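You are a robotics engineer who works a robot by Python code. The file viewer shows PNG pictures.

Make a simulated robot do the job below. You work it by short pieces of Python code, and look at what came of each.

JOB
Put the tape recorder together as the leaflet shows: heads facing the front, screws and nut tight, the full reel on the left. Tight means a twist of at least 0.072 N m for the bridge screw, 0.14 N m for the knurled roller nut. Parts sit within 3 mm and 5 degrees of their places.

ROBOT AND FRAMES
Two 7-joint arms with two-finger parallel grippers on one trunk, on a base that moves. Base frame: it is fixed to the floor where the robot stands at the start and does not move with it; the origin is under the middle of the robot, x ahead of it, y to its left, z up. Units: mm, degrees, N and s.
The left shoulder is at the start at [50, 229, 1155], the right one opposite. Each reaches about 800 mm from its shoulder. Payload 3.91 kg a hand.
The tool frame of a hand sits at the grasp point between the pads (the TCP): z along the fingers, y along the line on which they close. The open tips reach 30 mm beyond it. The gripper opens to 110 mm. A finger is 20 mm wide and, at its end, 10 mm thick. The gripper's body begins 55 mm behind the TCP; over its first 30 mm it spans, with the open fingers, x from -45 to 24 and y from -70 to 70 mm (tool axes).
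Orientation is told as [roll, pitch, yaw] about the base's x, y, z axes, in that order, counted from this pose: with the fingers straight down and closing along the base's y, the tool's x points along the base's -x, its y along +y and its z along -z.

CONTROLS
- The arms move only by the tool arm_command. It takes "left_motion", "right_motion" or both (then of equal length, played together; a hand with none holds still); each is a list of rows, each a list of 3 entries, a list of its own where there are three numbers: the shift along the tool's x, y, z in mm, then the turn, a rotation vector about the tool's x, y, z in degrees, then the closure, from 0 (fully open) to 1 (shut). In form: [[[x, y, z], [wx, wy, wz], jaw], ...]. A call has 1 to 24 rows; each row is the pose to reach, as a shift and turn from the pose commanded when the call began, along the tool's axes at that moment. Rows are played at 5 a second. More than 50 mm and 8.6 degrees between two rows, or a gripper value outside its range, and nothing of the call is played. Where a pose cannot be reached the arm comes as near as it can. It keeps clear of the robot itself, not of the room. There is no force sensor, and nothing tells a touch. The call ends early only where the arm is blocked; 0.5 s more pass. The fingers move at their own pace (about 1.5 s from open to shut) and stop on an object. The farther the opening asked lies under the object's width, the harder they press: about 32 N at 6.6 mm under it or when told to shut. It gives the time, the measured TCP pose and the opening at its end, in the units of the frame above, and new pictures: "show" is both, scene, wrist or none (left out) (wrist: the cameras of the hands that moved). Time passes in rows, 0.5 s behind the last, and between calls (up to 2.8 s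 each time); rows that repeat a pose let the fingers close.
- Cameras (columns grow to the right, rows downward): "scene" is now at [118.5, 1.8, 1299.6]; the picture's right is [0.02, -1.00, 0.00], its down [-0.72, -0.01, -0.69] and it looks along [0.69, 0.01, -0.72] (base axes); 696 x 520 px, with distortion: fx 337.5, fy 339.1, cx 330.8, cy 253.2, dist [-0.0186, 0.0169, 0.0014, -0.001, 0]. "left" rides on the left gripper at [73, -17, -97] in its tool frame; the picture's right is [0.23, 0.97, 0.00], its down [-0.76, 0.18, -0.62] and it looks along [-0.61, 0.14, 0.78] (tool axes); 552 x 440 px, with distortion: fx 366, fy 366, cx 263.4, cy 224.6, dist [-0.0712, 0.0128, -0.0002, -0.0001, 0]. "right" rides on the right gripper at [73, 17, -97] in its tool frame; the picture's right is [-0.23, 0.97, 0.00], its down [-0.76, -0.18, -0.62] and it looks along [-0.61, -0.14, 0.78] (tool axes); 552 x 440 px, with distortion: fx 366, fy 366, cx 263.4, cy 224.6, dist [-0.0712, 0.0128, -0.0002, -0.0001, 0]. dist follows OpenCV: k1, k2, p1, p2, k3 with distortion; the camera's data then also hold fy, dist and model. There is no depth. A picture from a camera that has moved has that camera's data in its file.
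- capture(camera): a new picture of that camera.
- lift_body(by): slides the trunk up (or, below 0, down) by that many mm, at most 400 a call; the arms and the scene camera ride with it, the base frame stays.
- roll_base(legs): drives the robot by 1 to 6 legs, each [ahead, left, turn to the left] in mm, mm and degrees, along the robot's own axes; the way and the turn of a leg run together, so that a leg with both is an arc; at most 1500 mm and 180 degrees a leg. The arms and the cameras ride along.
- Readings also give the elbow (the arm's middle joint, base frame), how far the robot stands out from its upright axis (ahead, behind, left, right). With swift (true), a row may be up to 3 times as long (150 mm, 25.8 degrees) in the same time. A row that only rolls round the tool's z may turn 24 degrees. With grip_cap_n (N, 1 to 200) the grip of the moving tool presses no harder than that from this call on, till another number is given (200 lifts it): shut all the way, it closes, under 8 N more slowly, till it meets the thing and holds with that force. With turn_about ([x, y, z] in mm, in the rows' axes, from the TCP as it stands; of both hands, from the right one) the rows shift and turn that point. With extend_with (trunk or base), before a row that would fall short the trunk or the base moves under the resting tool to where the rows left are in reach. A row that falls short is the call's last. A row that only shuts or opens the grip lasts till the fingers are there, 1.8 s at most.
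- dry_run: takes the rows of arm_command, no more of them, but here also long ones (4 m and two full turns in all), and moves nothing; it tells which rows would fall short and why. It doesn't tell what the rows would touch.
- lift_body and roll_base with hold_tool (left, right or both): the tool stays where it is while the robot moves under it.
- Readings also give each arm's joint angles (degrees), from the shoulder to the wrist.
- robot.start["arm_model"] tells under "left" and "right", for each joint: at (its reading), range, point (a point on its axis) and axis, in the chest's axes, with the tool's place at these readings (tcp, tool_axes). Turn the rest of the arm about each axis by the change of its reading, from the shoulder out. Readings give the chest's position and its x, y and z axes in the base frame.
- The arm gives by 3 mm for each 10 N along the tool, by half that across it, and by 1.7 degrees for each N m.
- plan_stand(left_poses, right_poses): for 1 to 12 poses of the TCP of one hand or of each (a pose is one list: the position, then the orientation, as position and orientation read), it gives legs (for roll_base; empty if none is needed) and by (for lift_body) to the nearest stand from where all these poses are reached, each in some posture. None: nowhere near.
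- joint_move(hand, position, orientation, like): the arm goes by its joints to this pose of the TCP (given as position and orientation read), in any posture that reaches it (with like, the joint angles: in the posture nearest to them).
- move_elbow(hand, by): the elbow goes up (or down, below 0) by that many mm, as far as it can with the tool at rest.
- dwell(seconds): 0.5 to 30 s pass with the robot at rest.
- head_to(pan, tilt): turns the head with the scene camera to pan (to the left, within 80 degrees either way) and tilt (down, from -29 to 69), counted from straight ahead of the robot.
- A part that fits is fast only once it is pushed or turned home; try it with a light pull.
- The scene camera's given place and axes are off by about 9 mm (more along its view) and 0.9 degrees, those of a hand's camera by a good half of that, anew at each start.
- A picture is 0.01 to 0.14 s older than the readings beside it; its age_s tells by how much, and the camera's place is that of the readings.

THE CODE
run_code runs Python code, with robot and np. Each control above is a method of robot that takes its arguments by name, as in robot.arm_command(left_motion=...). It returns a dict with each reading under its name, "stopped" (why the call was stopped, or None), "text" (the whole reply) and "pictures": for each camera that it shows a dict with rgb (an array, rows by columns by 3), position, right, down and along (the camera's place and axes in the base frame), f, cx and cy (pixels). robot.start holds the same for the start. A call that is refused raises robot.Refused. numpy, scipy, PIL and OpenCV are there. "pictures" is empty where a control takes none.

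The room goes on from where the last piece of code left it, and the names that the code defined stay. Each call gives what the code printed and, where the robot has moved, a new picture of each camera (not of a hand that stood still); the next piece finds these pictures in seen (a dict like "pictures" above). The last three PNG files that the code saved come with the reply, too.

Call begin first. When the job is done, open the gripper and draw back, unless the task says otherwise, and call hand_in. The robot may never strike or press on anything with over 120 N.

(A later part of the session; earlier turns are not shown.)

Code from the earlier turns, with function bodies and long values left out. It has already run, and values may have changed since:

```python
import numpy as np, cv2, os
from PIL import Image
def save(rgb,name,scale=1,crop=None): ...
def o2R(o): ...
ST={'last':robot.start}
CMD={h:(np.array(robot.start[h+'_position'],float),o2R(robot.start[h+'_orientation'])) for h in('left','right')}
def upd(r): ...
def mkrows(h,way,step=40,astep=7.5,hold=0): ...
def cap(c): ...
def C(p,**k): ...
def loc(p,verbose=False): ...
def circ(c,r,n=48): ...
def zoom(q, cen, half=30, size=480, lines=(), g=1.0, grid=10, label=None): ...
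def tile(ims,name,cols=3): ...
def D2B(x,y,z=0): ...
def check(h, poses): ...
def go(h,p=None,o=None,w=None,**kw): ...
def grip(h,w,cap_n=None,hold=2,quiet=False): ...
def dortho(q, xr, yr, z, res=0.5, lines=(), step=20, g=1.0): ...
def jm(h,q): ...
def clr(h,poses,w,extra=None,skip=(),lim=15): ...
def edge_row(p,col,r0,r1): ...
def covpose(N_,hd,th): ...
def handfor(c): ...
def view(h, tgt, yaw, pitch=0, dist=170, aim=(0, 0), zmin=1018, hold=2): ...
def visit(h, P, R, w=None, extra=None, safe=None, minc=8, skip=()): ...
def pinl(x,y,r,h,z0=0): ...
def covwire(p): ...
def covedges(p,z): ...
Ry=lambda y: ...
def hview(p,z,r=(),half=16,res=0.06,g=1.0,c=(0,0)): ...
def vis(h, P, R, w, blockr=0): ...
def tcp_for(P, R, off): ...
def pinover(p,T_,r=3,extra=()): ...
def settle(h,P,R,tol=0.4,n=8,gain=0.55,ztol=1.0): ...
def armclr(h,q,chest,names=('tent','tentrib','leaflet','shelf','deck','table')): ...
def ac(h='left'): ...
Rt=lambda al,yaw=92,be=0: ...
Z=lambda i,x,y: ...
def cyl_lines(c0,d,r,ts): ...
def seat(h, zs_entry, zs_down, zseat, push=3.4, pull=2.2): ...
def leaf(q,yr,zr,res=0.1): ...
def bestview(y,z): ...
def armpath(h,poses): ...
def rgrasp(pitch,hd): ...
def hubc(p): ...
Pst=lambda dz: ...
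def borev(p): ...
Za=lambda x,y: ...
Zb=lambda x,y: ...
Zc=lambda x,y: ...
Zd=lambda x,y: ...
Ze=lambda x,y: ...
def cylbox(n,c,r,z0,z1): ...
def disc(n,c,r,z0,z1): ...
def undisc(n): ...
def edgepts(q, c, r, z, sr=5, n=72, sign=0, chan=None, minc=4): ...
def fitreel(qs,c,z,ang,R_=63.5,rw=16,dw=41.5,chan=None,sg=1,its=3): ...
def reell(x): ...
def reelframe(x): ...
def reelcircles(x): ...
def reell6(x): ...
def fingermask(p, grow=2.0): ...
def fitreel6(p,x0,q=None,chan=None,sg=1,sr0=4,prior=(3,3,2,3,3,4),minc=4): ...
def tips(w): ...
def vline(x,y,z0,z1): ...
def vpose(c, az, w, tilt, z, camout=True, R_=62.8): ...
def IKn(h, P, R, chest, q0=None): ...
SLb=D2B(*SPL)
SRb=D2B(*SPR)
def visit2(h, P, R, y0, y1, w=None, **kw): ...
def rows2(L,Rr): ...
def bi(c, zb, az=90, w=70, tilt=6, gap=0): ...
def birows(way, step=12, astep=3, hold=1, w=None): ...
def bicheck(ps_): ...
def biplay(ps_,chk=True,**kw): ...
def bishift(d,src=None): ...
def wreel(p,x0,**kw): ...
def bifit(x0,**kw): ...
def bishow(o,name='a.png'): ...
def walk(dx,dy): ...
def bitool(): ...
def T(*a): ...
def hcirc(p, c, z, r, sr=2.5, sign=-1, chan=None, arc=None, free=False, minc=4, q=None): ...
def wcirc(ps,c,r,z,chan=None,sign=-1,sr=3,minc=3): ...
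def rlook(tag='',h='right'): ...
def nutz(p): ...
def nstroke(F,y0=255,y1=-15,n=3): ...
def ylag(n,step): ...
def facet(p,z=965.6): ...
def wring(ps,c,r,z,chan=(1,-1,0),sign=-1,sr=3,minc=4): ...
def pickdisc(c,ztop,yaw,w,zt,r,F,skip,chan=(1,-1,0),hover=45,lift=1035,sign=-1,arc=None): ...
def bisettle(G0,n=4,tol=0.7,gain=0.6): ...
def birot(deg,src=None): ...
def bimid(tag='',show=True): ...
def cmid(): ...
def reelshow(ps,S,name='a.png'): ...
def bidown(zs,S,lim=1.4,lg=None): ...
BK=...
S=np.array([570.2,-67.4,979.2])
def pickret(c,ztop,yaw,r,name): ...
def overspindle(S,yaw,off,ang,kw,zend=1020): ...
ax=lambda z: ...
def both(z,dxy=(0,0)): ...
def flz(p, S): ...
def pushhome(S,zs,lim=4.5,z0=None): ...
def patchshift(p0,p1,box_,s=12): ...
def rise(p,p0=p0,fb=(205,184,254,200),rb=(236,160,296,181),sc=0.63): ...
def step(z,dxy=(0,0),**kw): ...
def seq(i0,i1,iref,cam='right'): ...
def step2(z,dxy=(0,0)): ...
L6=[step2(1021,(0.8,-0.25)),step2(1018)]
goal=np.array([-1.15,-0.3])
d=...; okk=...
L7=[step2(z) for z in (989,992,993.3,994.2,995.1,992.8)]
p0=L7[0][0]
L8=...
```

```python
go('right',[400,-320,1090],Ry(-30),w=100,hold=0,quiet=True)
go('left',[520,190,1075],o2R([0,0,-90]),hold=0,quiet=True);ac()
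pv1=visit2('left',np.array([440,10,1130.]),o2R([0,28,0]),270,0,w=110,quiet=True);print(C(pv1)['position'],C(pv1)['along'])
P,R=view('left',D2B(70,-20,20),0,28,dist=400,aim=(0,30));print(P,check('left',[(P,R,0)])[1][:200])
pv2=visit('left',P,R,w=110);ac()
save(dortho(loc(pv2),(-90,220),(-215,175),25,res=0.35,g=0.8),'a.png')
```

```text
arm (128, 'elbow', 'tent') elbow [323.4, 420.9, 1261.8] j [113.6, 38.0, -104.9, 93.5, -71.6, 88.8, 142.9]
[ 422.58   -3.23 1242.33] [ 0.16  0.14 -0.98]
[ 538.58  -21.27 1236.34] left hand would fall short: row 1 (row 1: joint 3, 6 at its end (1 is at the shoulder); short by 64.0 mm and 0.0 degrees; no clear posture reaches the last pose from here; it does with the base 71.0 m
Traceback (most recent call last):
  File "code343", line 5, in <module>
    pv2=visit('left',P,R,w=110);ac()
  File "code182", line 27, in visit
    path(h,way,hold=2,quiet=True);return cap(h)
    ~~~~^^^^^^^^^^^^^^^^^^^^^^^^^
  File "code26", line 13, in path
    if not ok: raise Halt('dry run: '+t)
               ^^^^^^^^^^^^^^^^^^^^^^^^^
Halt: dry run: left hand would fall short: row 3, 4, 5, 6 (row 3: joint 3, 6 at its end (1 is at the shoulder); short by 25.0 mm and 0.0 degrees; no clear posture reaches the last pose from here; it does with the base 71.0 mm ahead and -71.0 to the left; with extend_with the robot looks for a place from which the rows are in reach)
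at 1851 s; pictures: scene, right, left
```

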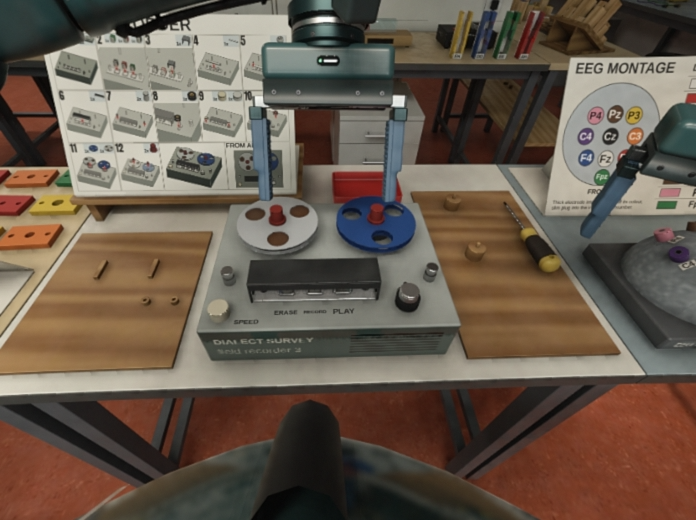

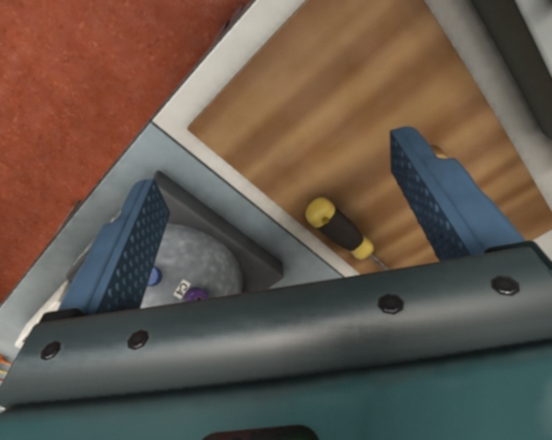

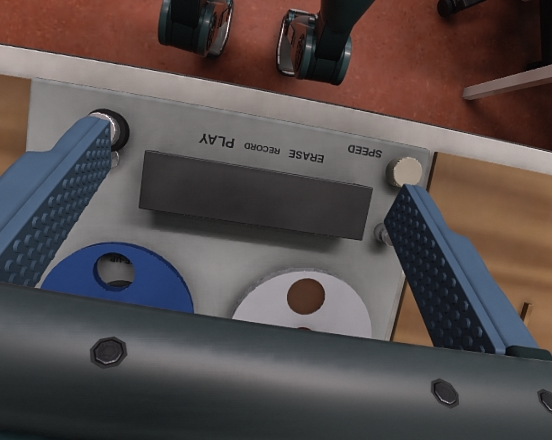

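```python
pv2=visit('left',np.array([500,10,1125.]),o2R([0,8,0]),w=110);q=loc(pv2);print('words',pv2['nw'])
xa,_,_=fitreel6(pv2,np.r_[SLb[:2],958,0,0,66.7],q=q);xb,_,_=fitreel6(pv2,np.r_[SRb[:2],958,0,0,67.9],q=q,**BK);print(np.round(xa,1),np.round(xb,1))
save(dortho(q,(-80,215),(-215,175),25,res=0.35,g=0.8),'a.png')
go('left',[400,250,1100],Ry(20),hold=1,quiet=True);ac()
go('right',[380,-290,1110],hold=1,quiet=True)
walk(-36,-15);ac()
upd(robot.head_to(pan=1.3,tilt=46));s=cap('scene')
s0=robot.start['pictures']['scene']['rgb'] if robot.start.get('pictures') else S['scene']['rgb']
Image.fromarray(np.vstack([cv2.resize(a[60:400],None,fx=2,fy=2,interpolation=cv2.INTER_CUBIC) for a in (s0,s['rgb'])])).save('b.png')
```

```text
words 0
[563.8  89.6 957.8   0.    0.1  66.8] [569.6 -67.1 957.5  -0.8  -1.5  68. ]
arm (135, 'elbow', 'tent') elbow [237.6, 499.7, 1247.5] j [121.0, 59.2, -100.7, 120.4, -68.1, 95.8, -99.4]
walked [-35.  -15.3  -1.3] None [2.2, -1.9, 0.2] [1.0, 0.0011, 0.0002]
arm (161, 'elbow', 'tent') elbow [203.0, 487.1, 1246.4] j [121.0, 59.2, -100.8, 120.4, -68.1, 95.8, -99.4]
at 1858 s; pictures: scene, right, left, a.png, b.png
```

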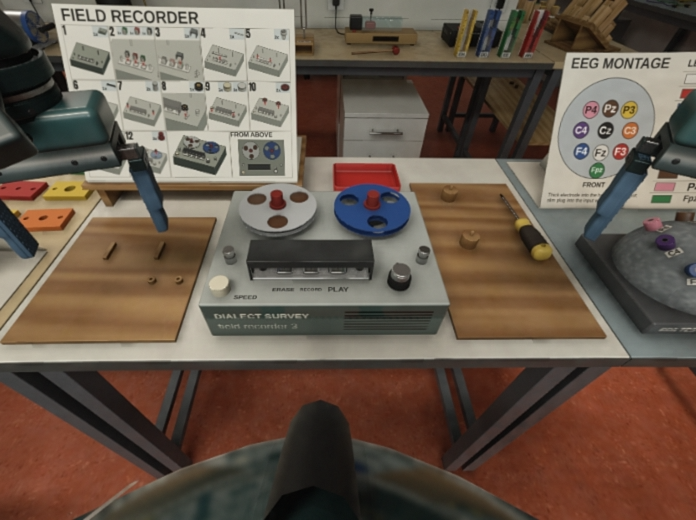

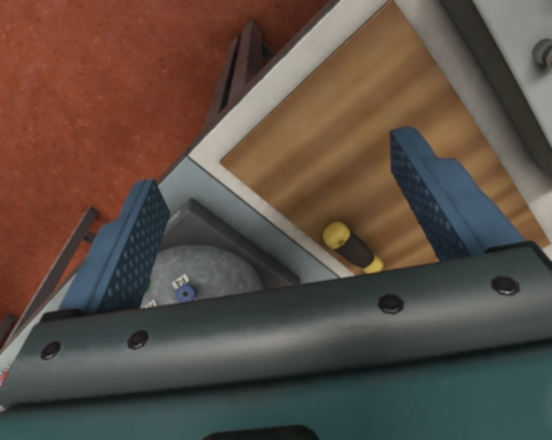

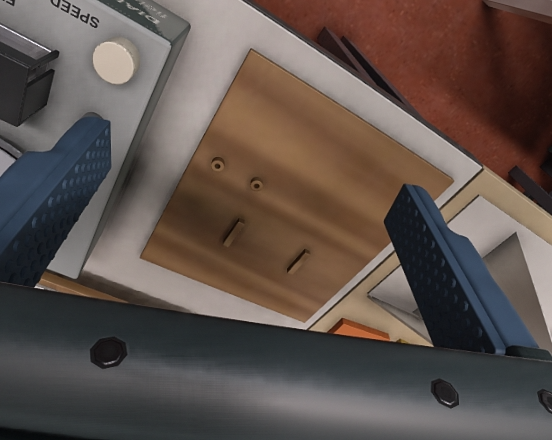

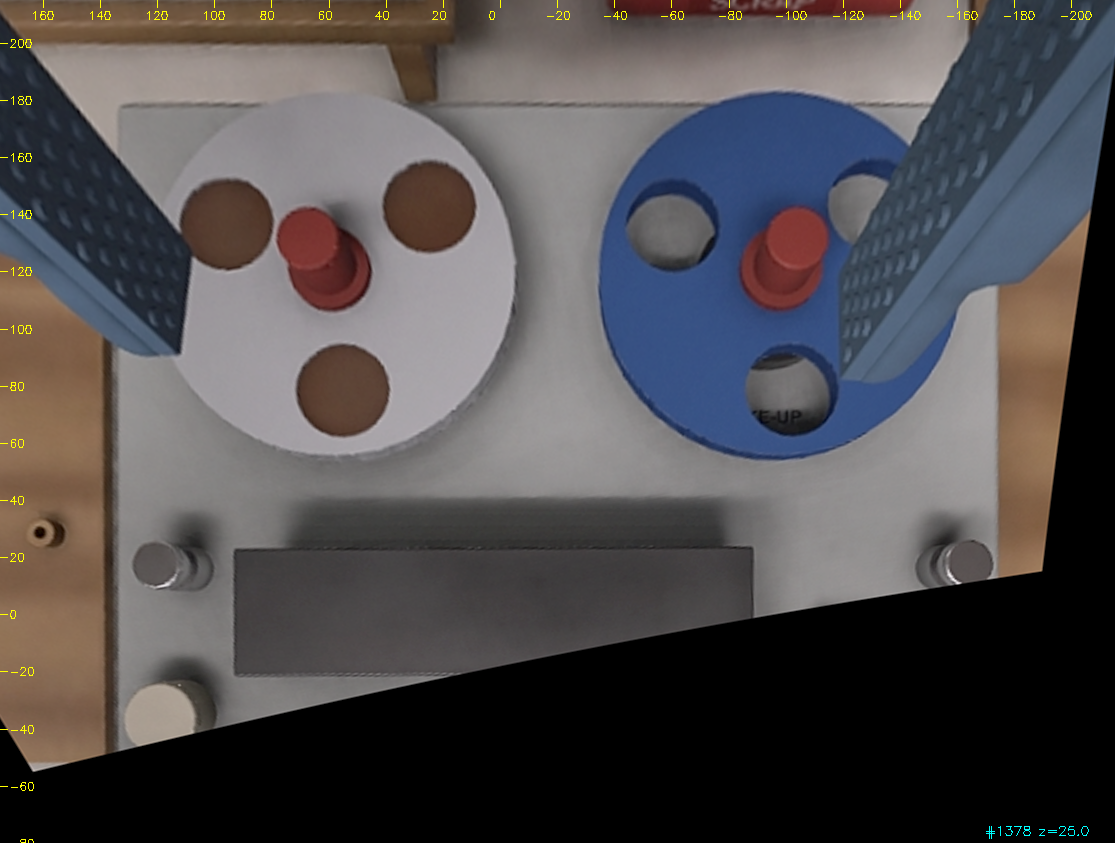

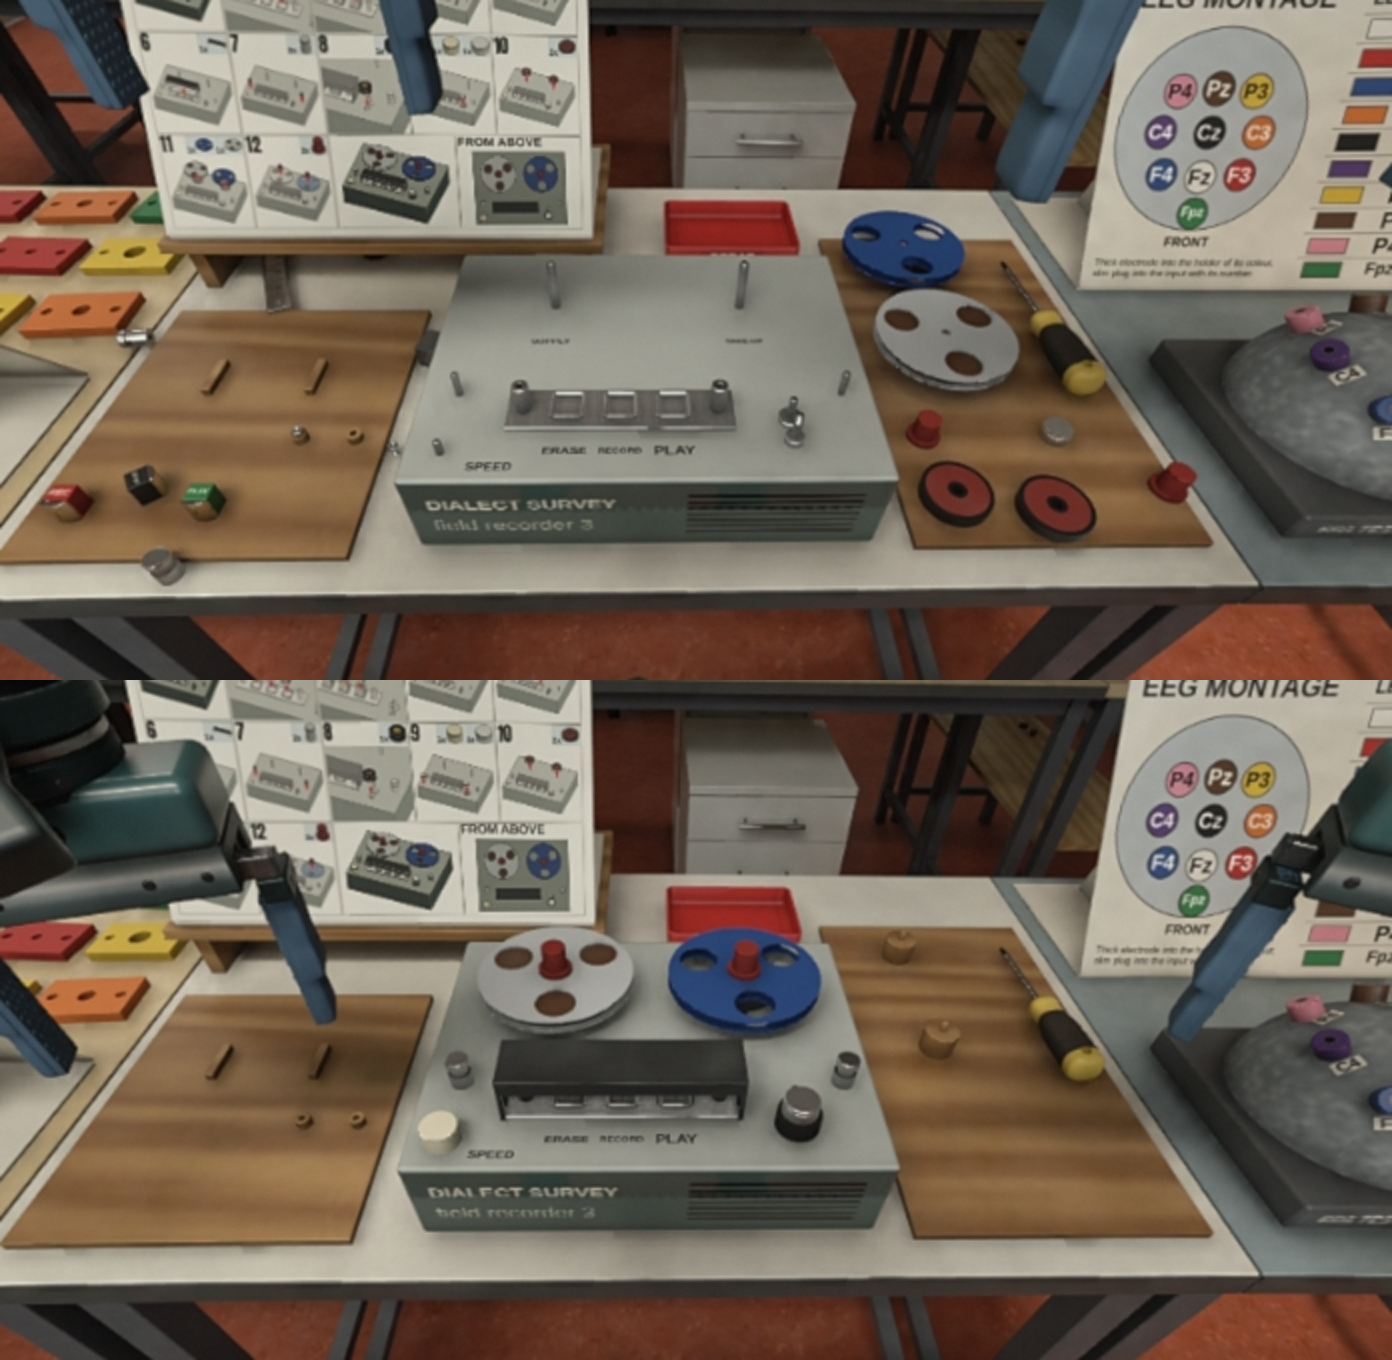

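```python
walk(-110,0)
P,R=np.array([335,40,975.]),o2R([0,-38,0])
ps_=mkrows('left',[(P+[-10,0,70],R,None),(P,R,None)],step=15);print(clr('left',ps_,110,lim=40),armpath('left',ps_),check('left',ps_)[1][:200])
visit('left',P+[-10,0,70],R,w=110,minc=20);p=visit('left',P,R,w=110,minc=15)
save(zoom(C(p),D2B(-10,-10,12),half=150,size=1050,g=0.55),'a.png')
```

```text
walked [-110.7   -0.3   -0.2] None [-106.5, -0.5, 0.2] [1.0, 0.0028, 0.0003]
(31.8, ('finger', 'deck')) (149, 'wrist', 'deck', 19) every row is in reach
at 1863 s; pictures: scene, right, left, a.png
```

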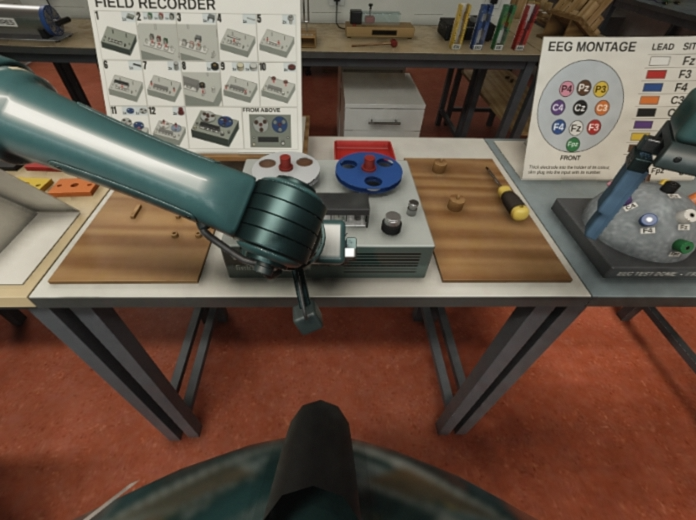

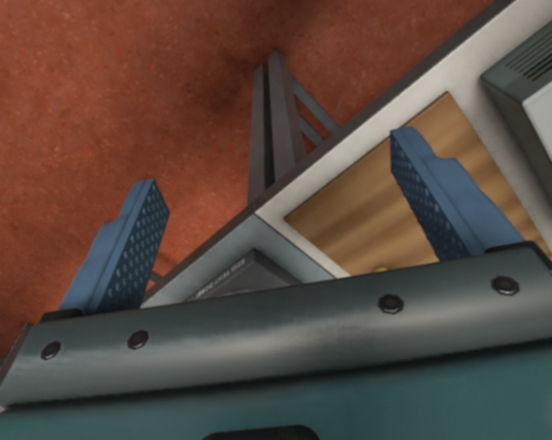

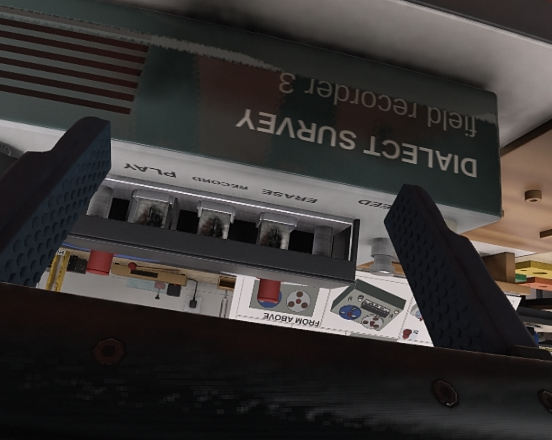

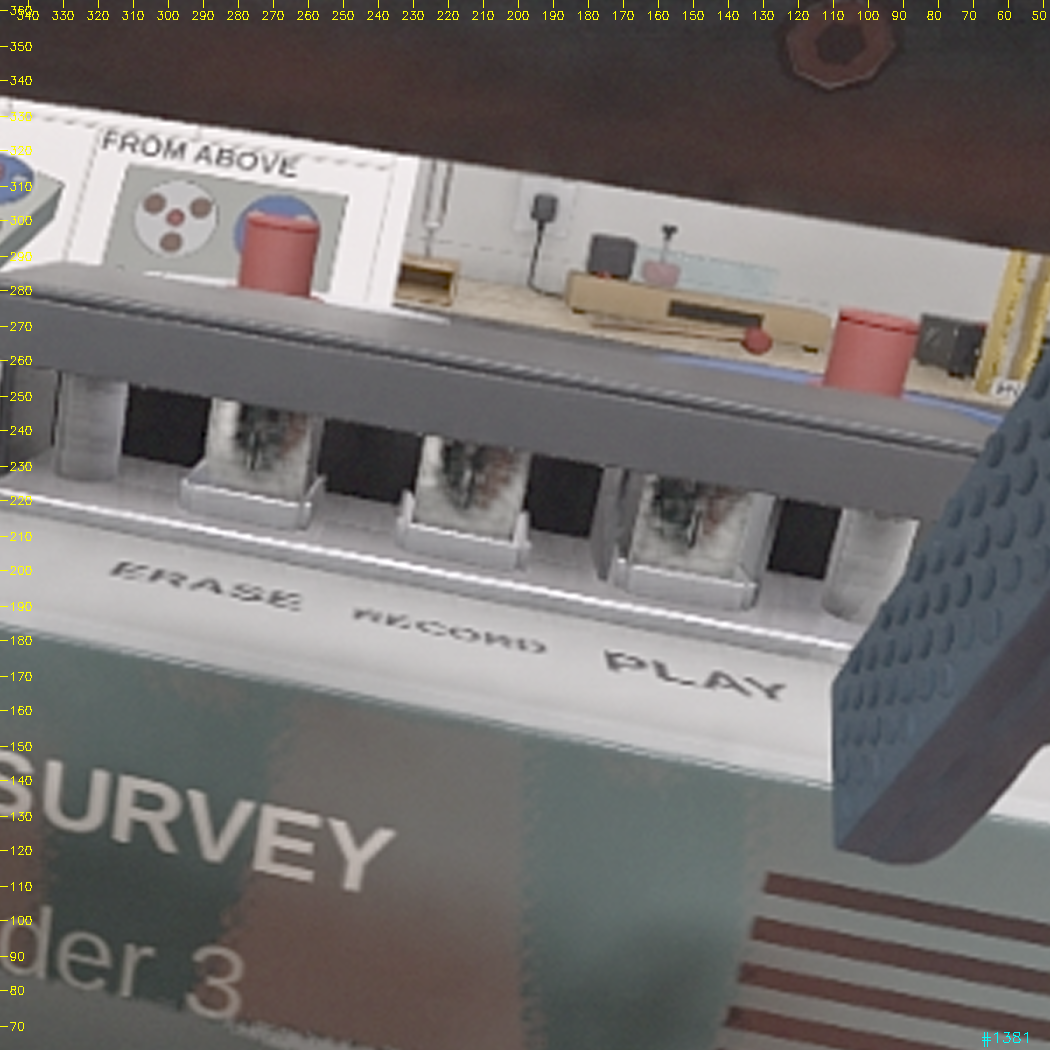

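```python
visit('left',P+[-20,0,80],R,w=110,minc=15)
visit('left',np.array([290,260,1090.]),Ry(20),w=110,minc=15);ac()
go('right',[280,-290,1100],w=110,hold=2)
upd(robot.dwell(seconds=2));s=cap('scene');save(s['rgb'],'a.png',3,crop=(130,110,570,330))
print(ST['last']['left_position'],ST['last']['left_opening'],ST['last']['right_position'],ST['last']['right_opening'])
```

```text
arm (223, 'elbow', 'tent') elbow [96.8, 488.6, 1241.1] j [118.9, 59.4, -103.2, 113.1, -71.9, 95.2, -107.6]
right pos [ 279.3 -288.5 1101.2] ori [  0.1   0.3 -30.2] open 109.5 err [-0.7  1.5  1.2] t 1867.5 stopped None
[291.1, 259.4, 1084.1] 110.0 [279.3, -288.6, 1101.3] 109.5
at 1870 s; pictures: scene, right, left, a.png
```

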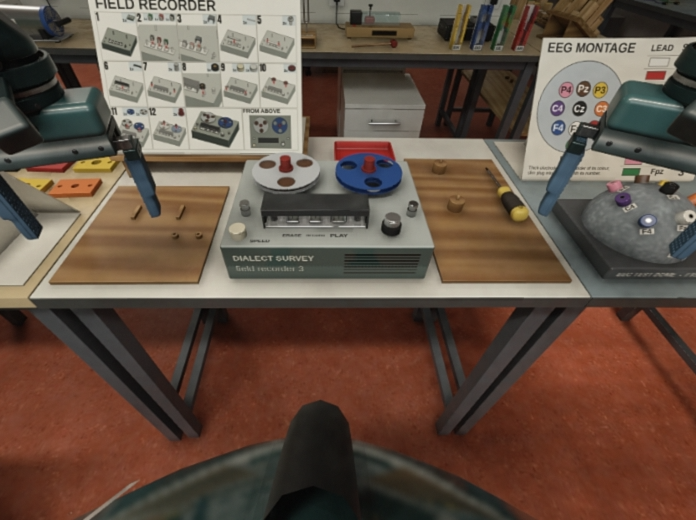

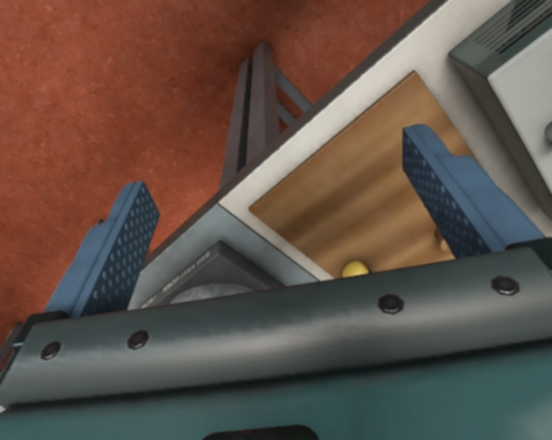

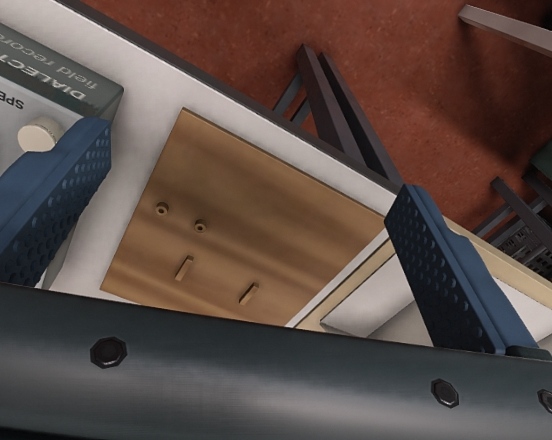

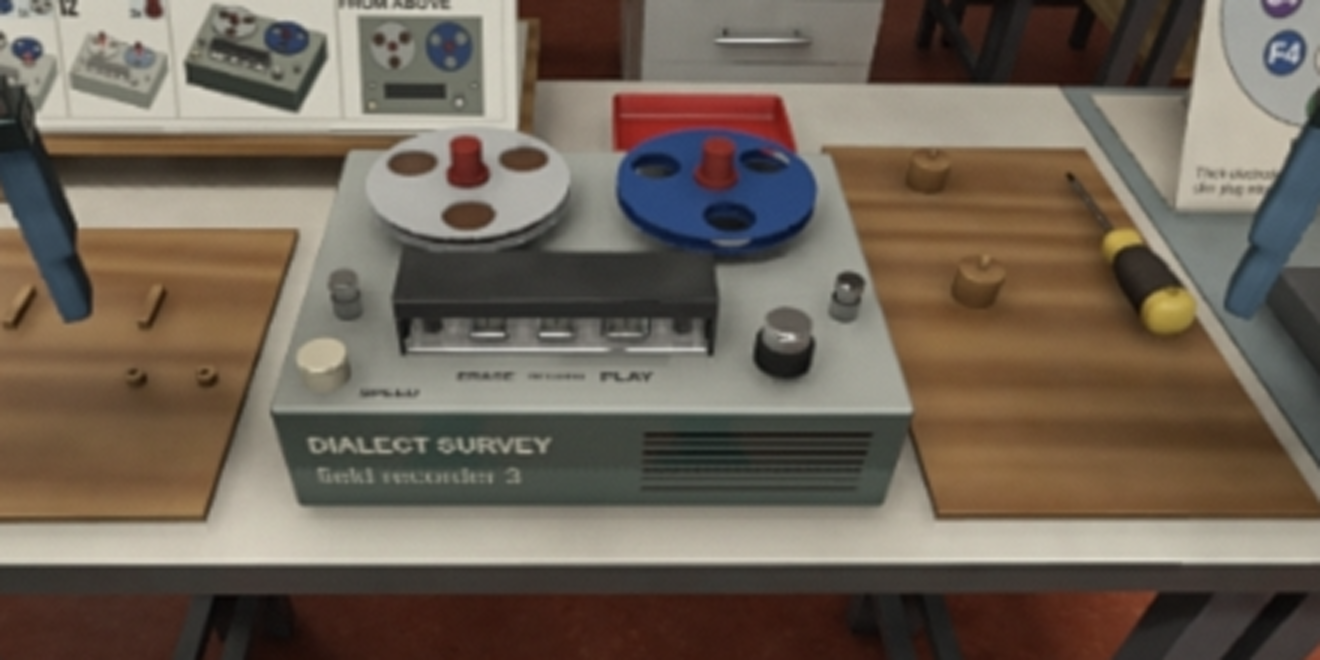

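Request:
hand_in()

```text
Handed in.
```

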